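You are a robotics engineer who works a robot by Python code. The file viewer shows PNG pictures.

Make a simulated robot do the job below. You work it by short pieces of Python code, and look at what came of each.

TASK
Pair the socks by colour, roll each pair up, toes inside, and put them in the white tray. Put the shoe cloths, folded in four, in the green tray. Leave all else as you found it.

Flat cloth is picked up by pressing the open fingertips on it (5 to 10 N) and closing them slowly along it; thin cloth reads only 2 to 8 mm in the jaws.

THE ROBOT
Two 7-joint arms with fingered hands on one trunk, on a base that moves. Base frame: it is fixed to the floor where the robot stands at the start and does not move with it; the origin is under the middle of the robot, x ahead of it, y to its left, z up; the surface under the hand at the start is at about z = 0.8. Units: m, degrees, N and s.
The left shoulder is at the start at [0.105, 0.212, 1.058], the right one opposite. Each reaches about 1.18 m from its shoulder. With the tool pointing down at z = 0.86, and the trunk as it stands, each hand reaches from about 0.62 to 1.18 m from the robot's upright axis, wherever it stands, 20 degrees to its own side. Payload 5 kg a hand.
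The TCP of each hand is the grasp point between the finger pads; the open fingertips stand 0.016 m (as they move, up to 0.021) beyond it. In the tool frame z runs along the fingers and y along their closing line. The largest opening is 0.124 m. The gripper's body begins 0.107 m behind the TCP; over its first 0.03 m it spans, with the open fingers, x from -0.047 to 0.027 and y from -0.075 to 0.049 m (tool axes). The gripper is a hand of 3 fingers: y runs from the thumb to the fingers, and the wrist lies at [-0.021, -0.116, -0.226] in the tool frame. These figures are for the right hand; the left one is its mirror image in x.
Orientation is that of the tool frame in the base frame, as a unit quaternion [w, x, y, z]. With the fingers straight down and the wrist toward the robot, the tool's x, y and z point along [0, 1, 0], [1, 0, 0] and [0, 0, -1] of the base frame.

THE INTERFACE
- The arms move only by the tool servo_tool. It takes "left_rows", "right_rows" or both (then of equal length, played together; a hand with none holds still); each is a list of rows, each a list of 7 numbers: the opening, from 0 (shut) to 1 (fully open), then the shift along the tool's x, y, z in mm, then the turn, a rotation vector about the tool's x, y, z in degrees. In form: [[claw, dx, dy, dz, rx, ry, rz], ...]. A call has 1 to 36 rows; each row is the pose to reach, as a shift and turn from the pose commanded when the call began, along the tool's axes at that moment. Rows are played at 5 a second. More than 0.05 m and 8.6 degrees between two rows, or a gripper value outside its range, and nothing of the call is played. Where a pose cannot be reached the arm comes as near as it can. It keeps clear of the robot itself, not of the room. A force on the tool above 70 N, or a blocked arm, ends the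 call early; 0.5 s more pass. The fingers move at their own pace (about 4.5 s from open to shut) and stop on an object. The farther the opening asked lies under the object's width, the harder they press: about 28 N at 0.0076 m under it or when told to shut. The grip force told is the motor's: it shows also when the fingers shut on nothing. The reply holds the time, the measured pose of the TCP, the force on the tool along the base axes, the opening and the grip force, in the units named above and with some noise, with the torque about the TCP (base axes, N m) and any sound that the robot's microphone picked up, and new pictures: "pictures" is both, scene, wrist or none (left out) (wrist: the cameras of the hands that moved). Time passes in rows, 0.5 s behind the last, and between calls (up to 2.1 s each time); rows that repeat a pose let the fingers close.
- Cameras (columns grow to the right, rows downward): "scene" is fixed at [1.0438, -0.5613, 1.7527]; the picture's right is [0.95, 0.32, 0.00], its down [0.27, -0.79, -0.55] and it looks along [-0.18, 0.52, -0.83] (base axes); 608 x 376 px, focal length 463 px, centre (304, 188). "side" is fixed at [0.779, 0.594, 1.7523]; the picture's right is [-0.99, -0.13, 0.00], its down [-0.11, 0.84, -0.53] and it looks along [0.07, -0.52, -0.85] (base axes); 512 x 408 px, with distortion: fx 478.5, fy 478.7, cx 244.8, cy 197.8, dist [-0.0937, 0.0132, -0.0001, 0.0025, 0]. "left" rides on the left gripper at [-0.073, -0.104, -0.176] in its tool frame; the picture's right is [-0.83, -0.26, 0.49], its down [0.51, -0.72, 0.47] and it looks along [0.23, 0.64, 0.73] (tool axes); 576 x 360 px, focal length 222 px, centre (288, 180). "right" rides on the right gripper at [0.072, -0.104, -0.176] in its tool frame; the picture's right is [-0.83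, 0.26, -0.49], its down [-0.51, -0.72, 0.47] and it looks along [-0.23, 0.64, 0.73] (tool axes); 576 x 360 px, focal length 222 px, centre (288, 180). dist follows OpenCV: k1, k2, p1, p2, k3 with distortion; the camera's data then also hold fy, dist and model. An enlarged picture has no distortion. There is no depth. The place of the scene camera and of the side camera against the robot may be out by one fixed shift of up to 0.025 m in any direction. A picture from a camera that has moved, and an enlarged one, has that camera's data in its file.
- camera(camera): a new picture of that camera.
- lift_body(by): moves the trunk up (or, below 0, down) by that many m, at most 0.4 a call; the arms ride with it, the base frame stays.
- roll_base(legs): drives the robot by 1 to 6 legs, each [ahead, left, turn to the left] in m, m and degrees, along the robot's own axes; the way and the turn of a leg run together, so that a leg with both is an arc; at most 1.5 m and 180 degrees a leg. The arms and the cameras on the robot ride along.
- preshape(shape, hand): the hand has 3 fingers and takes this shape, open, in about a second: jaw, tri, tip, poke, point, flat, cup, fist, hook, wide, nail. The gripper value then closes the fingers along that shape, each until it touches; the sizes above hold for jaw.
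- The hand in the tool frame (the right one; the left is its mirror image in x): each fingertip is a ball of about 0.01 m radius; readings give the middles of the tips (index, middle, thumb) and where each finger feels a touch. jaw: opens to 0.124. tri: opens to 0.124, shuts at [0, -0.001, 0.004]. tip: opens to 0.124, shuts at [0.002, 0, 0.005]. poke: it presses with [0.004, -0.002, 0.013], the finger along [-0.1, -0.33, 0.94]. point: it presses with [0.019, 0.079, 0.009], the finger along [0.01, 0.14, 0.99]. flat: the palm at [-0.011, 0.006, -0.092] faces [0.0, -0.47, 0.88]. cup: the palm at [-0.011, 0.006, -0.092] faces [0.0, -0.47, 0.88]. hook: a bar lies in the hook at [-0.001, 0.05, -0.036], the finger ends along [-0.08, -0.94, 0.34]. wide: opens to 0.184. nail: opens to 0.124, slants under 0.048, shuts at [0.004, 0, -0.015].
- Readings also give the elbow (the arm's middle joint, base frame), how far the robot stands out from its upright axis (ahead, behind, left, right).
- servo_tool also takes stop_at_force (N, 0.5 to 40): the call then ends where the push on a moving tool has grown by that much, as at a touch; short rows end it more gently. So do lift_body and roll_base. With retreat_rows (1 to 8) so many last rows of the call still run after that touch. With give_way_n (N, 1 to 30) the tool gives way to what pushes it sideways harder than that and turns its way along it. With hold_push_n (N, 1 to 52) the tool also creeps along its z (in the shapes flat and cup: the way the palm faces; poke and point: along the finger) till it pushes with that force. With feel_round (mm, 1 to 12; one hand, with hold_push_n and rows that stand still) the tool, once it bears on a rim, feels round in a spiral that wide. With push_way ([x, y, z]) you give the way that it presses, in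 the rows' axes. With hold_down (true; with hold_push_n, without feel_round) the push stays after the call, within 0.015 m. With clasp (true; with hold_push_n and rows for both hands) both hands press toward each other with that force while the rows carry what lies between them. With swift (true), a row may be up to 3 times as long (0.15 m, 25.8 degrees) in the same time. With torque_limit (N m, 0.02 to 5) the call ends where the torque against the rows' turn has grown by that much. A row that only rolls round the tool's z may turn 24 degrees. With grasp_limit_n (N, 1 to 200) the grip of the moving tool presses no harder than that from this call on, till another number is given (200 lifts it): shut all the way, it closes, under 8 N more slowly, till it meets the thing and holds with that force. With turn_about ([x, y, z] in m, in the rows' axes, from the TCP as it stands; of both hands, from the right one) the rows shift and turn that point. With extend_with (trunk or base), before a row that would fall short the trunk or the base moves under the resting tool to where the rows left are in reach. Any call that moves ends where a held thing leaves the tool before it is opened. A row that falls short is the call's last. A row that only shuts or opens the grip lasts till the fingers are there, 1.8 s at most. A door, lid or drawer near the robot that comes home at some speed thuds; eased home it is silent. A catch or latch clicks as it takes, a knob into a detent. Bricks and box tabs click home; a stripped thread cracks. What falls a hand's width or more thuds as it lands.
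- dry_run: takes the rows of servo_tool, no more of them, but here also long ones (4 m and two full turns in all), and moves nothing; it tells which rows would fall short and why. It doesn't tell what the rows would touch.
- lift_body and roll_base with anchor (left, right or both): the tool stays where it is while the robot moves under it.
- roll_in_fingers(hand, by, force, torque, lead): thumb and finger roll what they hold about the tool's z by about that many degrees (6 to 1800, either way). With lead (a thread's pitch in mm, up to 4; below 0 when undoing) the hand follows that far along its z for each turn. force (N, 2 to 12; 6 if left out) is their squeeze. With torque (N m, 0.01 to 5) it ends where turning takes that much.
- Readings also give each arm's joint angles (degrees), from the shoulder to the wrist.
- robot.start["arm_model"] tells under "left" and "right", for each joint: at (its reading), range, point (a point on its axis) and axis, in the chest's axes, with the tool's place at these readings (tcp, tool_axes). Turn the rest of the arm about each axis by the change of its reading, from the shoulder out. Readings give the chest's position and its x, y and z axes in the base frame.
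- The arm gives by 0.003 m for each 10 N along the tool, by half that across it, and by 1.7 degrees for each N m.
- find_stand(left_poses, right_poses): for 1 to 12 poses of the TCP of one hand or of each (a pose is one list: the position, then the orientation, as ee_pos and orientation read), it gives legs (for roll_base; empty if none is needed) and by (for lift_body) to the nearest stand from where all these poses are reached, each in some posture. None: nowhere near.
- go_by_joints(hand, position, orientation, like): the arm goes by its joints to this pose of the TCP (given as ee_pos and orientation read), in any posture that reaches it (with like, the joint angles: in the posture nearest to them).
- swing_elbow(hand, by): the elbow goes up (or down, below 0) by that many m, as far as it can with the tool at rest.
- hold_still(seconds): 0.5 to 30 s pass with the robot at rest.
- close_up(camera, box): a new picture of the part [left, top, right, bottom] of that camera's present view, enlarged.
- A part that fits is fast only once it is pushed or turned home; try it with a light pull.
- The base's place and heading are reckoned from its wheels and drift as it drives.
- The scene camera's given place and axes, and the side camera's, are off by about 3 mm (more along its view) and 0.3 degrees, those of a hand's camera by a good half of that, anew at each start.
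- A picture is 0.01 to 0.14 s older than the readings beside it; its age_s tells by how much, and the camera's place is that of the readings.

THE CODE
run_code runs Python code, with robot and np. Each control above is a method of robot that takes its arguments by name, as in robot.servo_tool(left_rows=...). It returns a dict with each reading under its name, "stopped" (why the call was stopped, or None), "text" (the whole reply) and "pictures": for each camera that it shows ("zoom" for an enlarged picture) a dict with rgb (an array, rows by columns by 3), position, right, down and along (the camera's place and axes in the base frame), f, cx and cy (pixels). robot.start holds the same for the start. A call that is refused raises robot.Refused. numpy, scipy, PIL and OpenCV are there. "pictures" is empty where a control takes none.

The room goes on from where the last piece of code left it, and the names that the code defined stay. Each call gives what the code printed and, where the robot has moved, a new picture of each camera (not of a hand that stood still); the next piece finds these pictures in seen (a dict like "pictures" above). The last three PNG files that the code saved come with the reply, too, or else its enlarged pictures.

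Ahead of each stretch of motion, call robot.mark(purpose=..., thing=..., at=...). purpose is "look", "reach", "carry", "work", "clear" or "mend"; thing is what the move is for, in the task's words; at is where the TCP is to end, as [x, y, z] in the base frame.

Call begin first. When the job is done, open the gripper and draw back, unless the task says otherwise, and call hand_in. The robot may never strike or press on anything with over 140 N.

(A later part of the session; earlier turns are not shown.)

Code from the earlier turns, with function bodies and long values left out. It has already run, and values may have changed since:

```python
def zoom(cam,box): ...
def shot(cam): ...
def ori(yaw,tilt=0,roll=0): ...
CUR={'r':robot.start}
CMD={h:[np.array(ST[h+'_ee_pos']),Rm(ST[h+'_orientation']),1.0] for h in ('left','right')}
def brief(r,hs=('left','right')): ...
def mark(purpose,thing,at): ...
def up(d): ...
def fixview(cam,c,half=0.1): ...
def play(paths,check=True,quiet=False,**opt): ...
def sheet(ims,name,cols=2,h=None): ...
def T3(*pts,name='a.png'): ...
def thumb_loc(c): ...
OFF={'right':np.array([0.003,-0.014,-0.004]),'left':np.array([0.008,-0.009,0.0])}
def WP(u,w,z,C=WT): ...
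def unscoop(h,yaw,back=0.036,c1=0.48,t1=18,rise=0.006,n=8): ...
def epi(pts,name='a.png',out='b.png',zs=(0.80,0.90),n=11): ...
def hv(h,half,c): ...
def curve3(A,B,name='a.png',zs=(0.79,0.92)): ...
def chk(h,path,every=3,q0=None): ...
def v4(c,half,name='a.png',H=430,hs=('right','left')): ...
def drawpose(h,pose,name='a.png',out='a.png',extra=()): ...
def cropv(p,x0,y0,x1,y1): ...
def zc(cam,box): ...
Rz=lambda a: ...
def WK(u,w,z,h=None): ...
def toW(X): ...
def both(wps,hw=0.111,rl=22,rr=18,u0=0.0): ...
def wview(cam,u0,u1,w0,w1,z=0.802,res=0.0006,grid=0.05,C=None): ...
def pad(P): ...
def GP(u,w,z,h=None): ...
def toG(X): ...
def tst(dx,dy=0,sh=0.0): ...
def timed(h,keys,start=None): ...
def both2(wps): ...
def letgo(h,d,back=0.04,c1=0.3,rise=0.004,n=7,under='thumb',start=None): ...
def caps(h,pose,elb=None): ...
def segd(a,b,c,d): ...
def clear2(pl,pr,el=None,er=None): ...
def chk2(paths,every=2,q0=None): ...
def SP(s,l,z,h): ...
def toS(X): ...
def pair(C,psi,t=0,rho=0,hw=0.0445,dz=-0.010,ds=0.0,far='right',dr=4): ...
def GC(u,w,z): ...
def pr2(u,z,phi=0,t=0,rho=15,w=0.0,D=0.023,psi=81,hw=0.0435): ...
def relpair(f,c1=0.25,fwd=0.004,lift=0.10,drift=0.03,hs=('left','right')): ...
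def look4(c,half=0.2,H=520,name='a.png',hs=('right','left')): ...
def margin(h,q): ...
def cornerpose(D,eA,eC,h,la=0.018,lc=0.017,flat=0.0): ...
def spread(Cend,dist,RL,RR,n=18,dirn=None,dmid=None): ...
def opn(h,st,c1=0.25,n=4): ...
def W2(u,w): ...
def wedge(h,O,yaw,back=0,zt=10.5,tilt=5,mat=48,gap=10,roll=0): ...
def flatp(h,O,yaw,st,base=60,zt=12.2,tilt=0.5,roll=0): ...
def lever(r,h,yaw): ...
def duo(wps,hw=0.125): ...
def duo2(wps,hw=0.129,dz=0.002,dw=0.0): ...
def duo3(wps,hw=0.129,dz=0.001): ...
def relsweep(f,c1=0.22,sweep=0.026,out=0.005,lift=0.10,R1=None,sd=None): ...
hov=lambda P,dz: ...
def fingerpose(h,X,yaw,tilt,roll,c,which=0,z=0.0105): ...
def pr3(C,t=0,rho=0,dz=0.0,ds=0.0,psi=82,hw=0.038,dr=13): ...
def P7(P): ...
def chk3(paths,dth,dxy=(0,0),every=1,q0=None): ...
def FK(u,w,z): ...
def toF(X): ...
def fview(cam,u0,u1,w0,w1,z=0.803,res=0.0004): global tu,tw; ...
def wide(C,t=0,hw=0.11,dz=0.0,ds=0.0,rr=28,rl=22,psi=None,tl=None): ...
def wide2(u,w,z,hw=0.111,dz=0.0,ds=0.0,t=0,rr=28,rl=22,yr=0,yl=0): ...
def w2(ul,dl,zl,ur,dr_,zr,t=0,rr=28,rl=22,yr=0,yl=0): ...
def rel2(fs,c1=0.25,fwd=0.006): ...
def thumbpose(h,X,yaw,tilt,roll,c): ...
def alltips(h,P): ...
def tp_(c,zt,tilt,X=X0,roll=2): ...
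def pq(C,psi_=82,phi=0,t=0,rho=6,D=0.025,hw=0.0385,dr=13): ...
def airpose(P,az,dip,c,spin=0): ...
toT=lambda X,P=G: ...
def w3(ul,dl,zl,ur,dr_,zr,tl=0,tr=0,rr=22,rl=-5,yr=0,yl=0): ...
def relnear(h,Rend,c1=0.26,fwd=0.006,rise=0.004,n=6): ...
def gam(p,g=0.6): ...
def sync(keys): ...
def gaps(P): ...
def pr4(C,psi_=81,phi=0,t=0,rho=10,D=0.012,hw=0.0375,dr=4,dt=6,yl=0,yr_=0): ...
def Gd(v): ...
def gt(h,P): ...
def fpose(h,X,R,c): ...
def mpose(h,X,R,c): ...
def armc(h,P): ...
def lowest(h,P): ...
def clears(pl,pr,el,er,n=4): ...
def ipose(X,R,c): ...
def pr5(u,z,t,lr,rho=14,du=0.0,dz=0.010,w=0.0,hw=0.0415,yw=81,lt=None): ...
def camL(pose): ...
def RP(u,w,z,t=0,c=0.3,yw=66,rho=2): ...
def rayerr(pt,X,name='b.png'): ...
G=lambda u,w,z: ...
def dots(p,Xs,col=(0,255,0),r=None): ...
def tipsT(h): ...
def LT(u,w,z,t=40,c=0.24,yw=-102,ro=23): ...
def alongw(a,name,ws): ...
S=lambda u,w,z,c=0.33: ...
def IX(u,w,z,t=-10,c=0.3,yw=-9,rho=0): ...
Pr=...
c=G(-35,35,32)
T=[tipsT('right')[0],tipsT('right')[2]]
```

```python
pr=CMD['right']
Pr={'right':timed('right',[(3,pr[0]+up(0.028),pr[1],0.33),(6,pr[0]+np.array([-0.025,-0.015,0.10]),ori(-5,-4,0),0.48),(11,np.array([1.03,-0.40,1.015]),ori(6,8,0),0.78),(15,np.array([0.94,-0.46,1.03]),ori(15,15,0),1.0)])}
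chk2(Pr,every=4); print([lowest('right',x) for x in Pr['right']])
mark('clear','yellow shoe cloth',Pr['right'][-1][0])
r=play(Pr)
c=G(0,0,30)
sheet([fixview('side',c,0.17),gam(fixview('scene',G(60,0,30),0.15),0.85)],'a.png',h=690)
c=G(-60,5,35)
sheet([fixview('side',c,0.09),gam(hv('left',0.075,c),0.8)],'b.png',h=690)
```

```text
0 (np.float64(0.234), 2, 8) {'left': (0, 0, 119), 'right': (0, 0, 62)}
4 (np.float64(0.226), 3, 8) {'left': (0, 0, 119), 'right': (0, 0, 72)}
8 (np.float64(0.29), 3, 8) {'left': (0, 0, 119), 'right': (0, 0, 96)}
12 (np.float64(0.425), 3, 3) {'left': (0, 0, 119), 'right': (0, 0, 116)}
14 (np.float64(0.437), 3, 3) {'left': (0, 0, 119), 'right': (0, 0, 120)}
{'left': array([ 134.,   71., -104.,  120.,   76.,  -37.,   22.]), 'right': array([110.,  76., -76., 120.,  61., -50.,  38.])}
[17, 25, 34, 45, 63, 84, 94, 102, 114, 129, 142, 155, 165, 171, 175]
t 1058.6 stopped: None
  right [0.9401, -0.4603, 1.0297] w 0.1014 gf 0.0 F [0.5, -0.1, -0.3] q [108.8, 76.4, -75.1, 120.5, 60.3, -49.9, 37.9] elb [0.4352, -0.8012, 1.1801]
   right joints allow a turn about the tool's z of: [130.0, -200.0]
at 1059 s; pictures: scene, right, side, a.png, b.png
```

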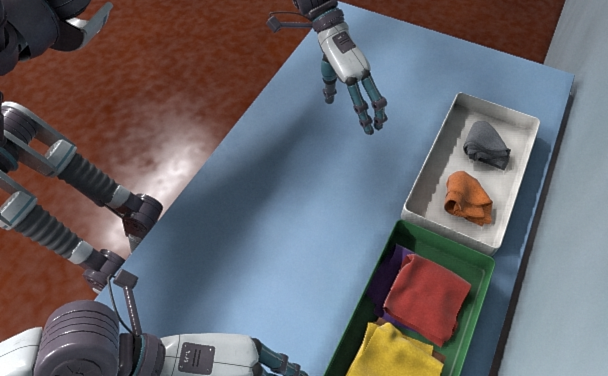

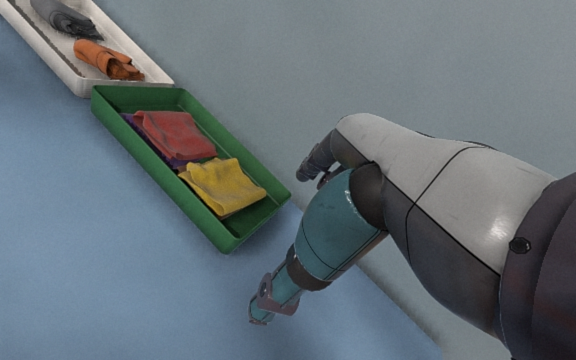

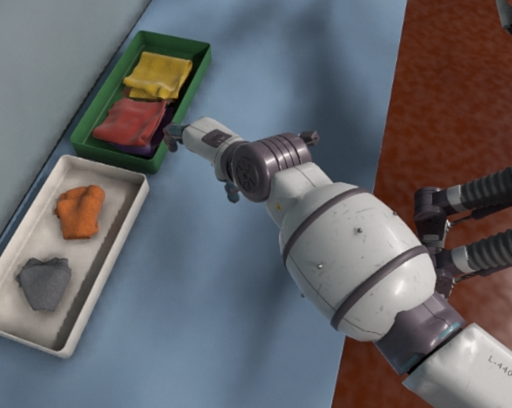

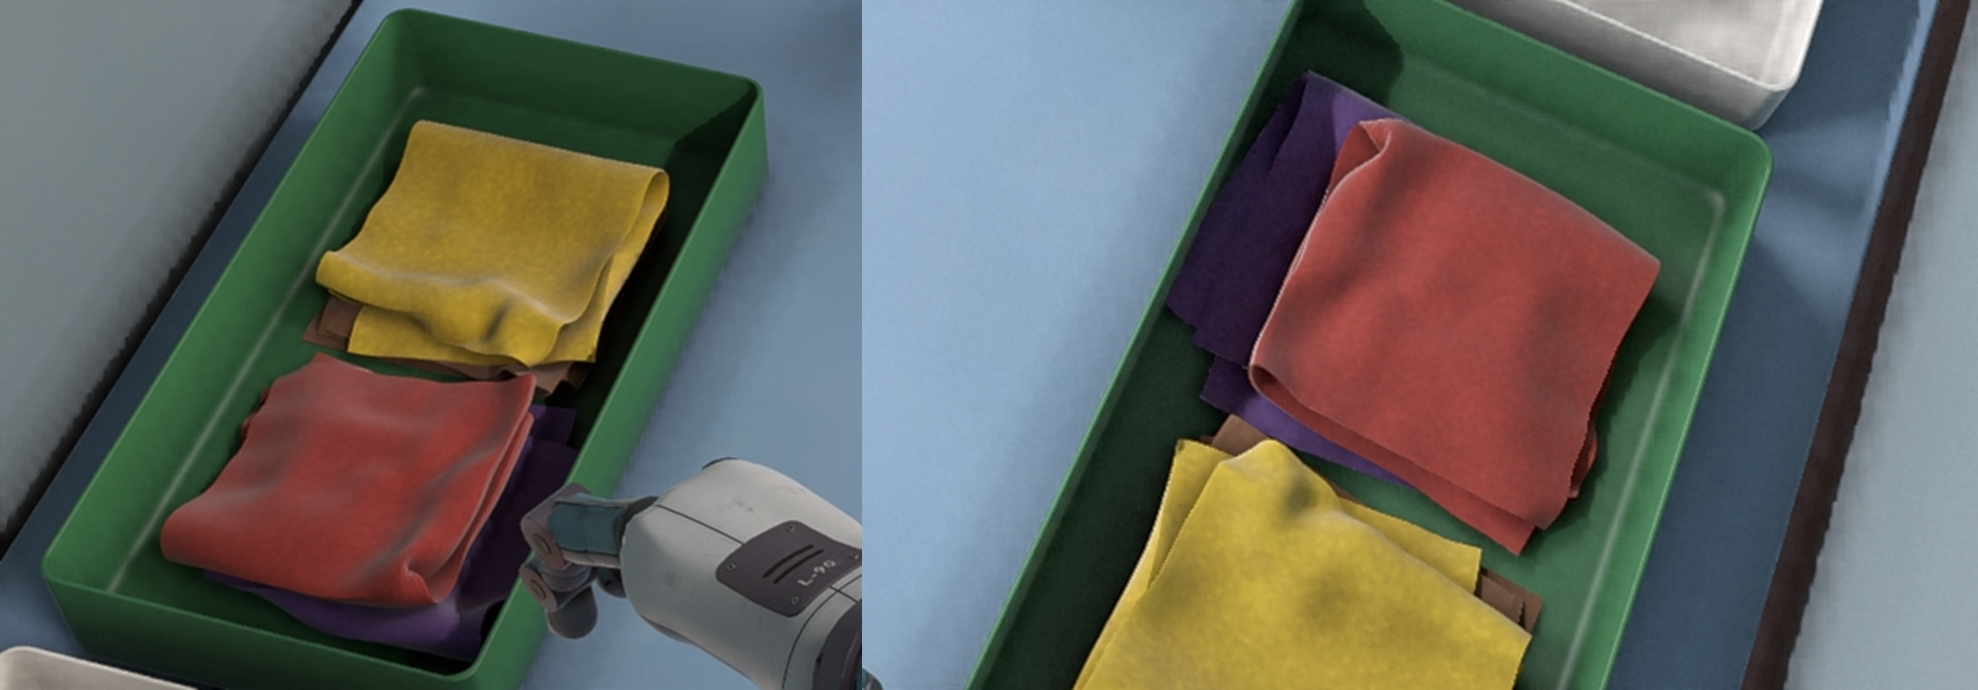

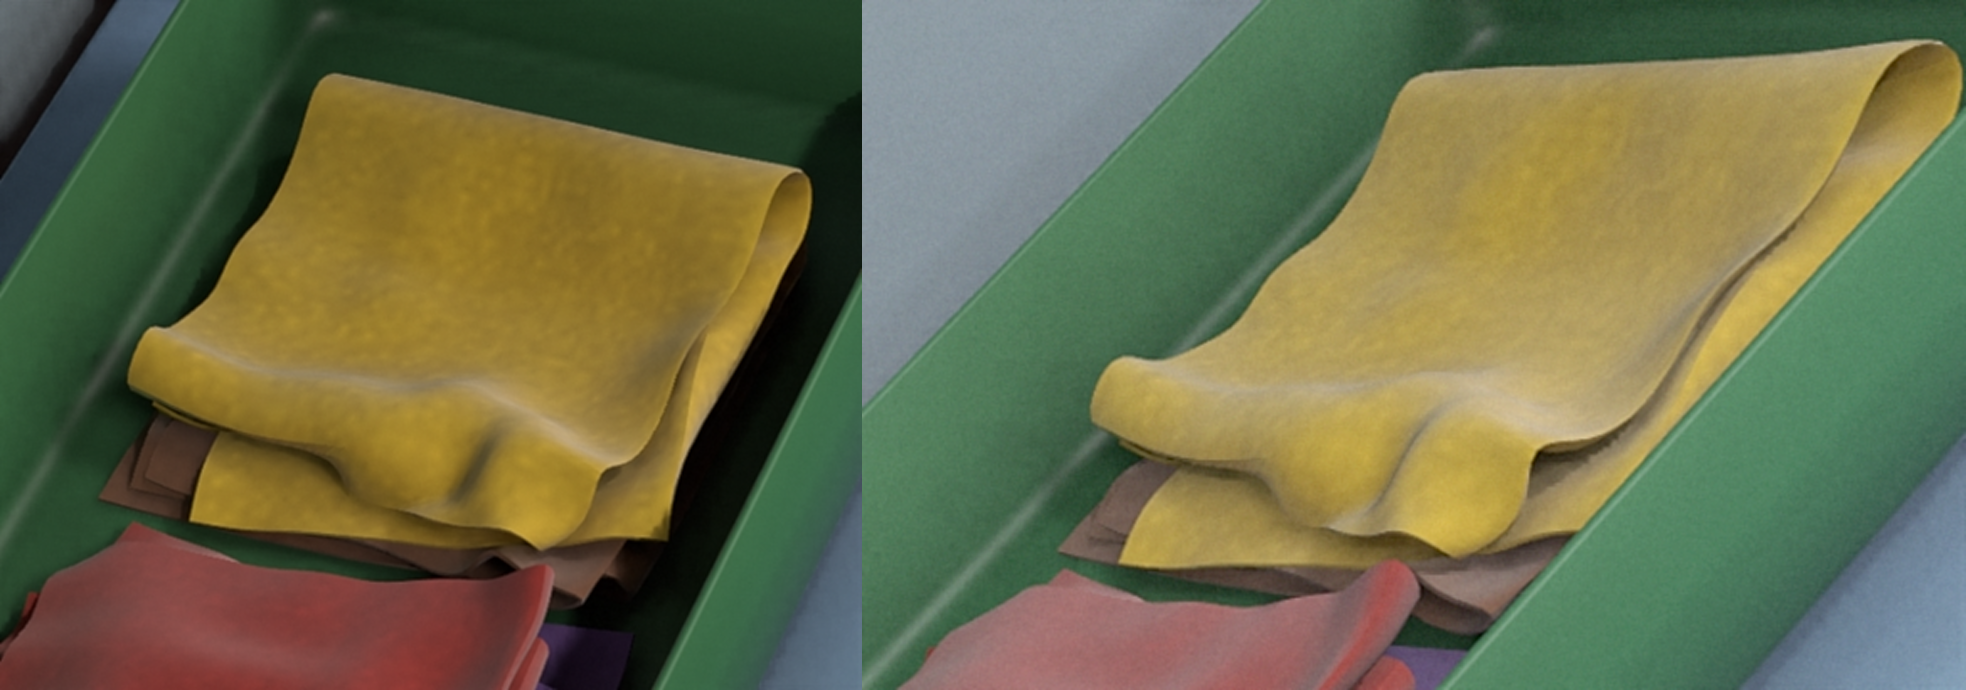

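```python
a=zoom('scene',[400,85,560,260]); b=zoom('side',[0,150,160,365])
sheet([a,b,gam(hv('right',0.10,np.array([1.2,0.1,0.83])),0.9)],'a.png',cols=3,h=600)
s0=robot.start['pictures']; 
sheet([s0['scene'],shot('scene'),s0['side'],shot('side')],'b.png',h=480)
sheet([gam(fixview('side',G(-35,65,28),0.035),0.75),gam(hv('right',0.035,G(-35,65,28)),0.75)],'c.png',h=600)
```

```text
at 1059 s; pictures: b.png, c.png
```

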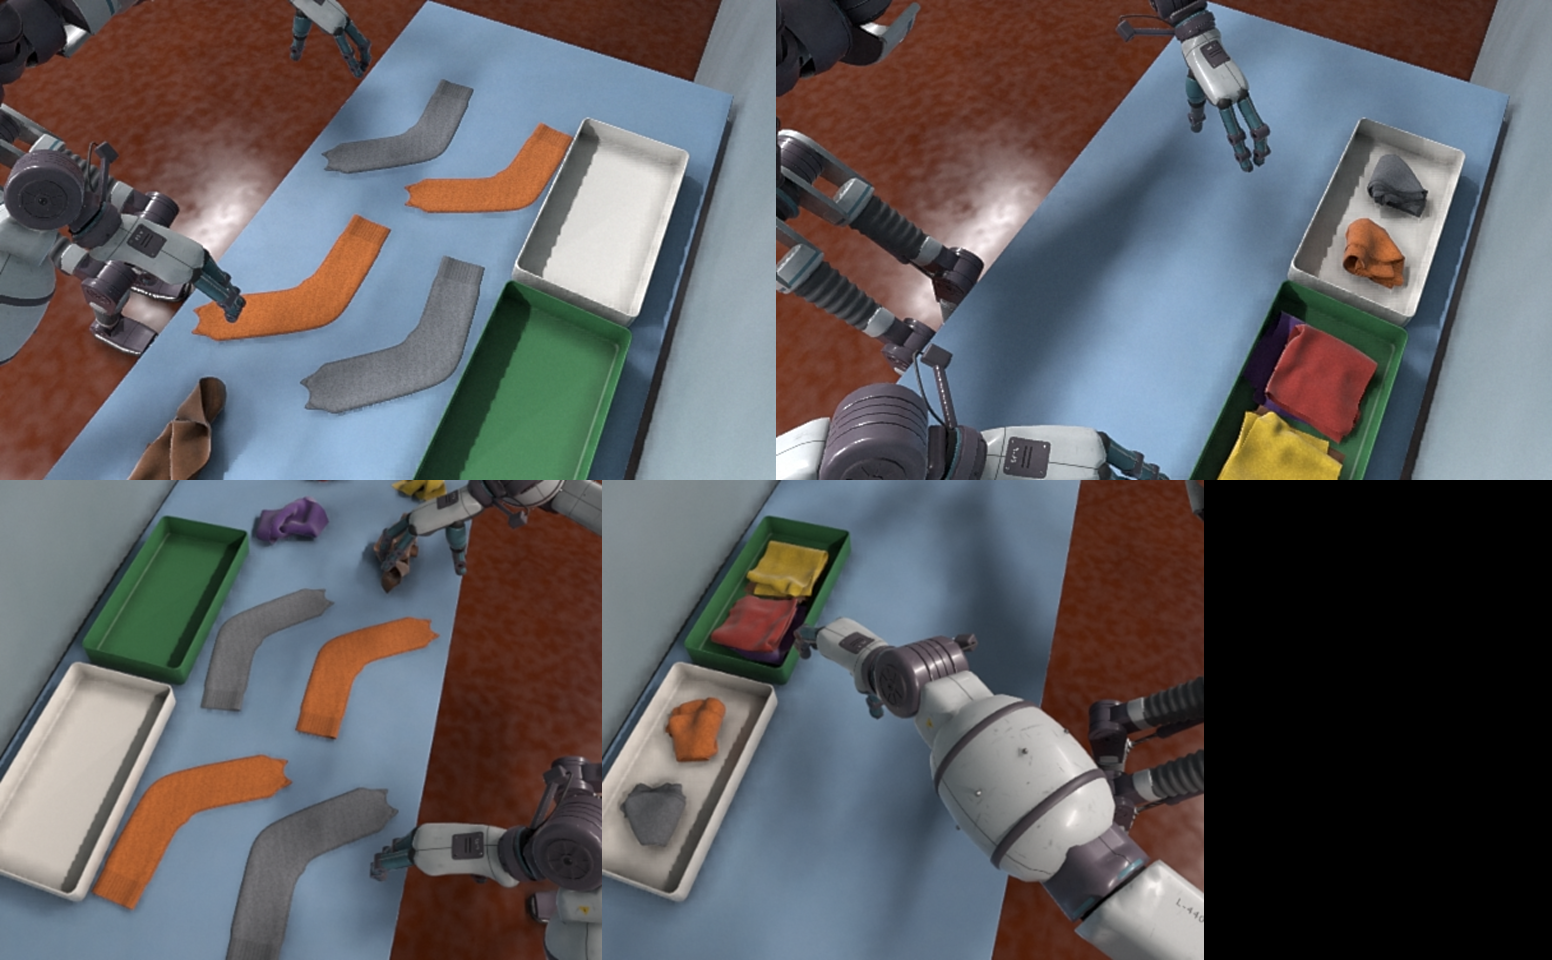

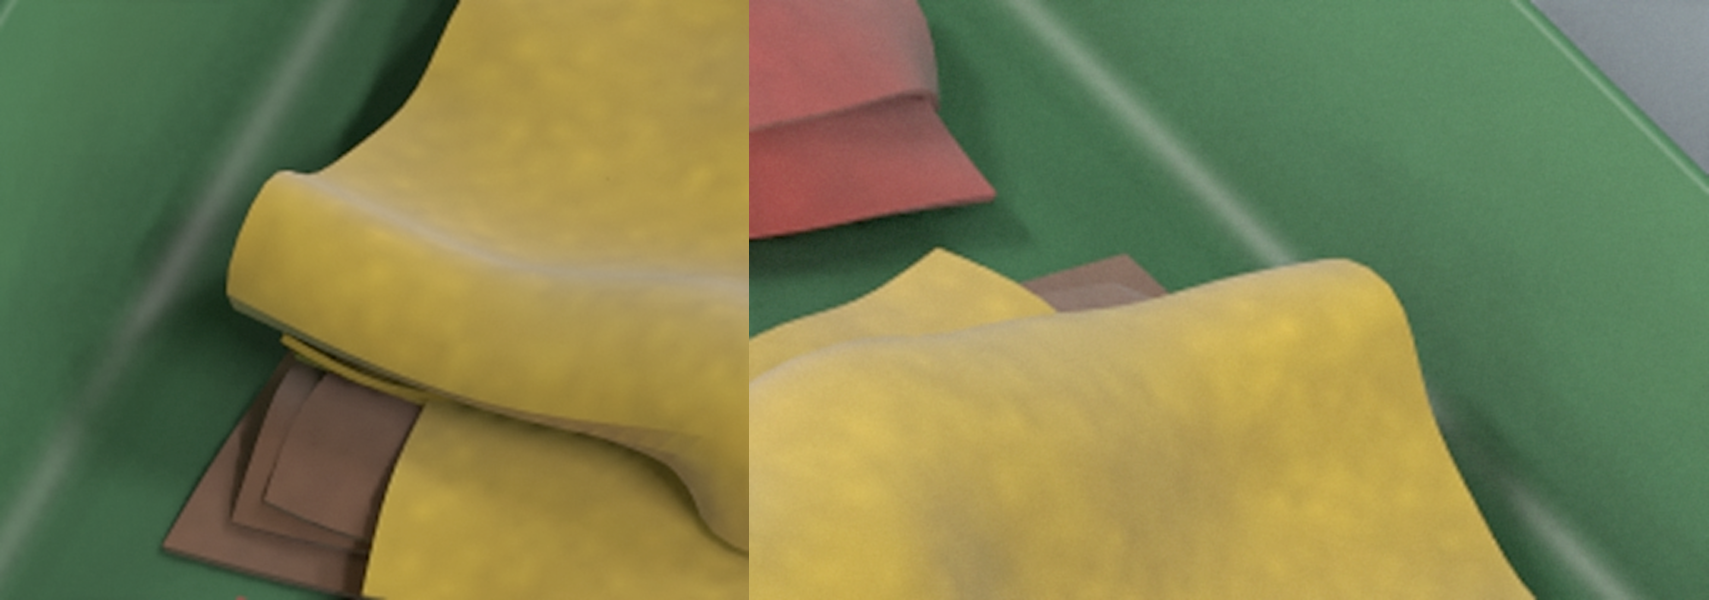

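```python
sheet([a,b],'a.png',h=800)
sheet([shot('left'),shot('right')],'b.png',h=560)
brief(CUR['r'])
```

```text
t 1058.6 stopped: None
  left [0.9295, 0.1, 1.0294] w 0.1221 gf 0.1 F [-0.2, -0.1, -0.3] q [134.2, 71.4, -104.0, 119.8, 76.5, -37.2, 21.9] elb [0.4819, 0.521, 1.2359]
  right [0.9401, -0.4603, 1.0297] w 0.1014 gf 0.0 F [0.5, -0.1, -0.3] q [108.8, 76.4, -75.1, 120.5, 60.3, -49.9, 37.9] elb [0.4352, -0.8012, 1.1801]
   right joints allow a turn about the tool's z of: [130.0, -200.0]
at 1059 s; pictures: b.png
```

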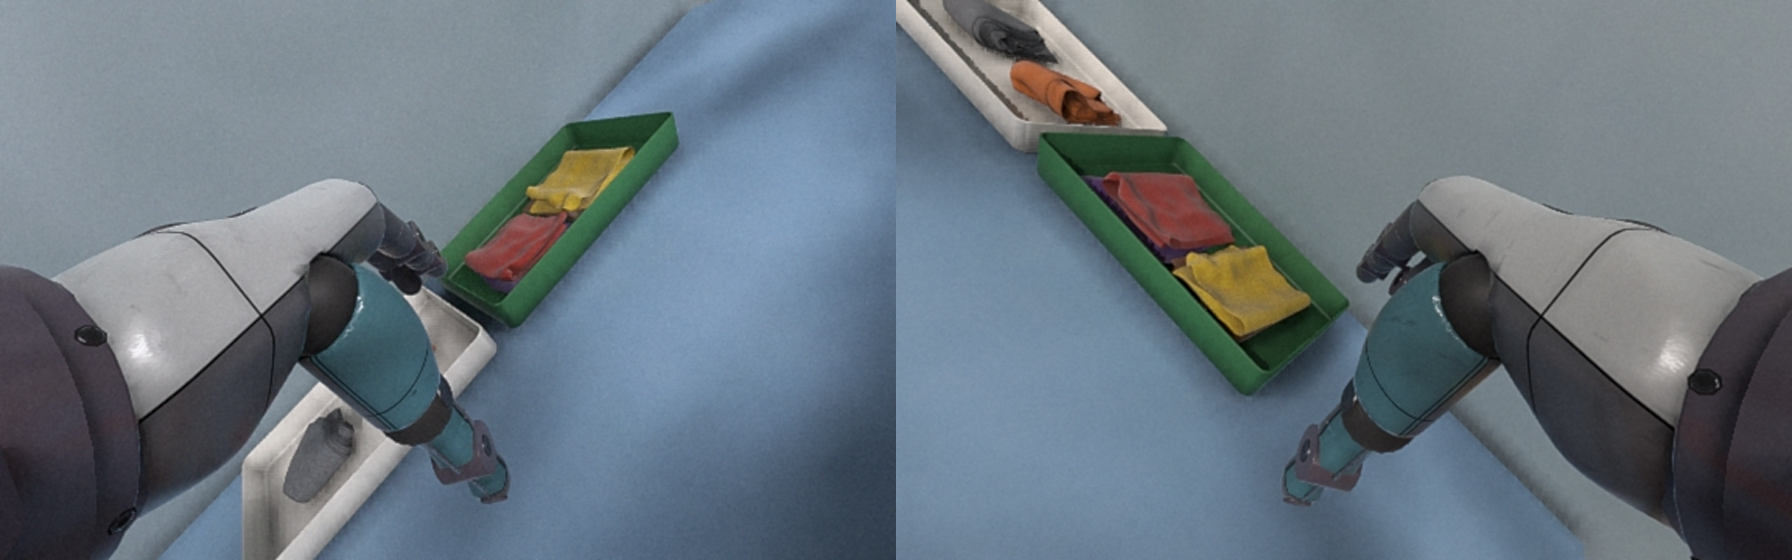

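```python
print(a['rgb'].shape,b['rgb'].shape)
sheet([a,b],'a.png',h=620)
```

```text
(376, 608, 3) (410, 512, 3)
at 1059 s; pictures: a.png
```

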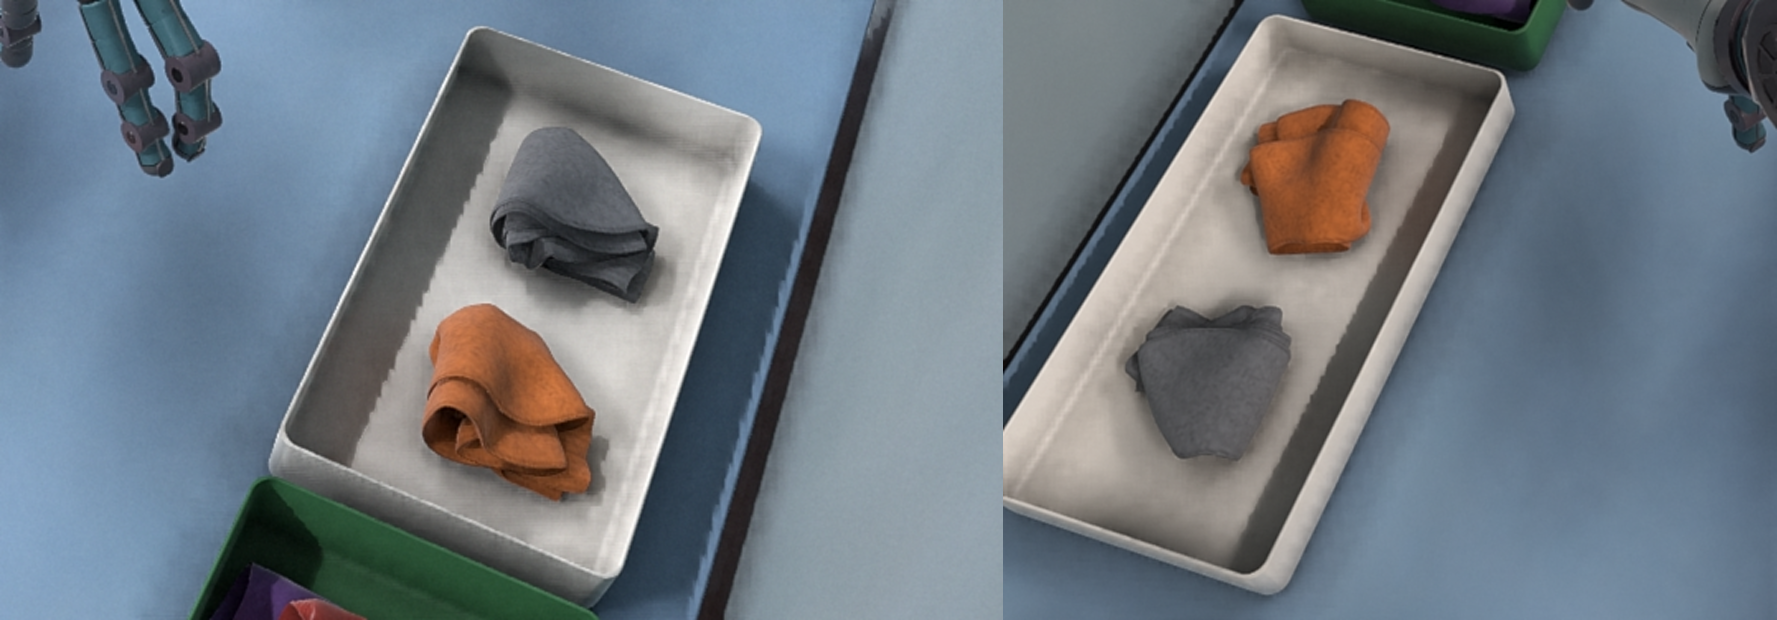

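Request:
hand_in()

```text
Handed in.
```

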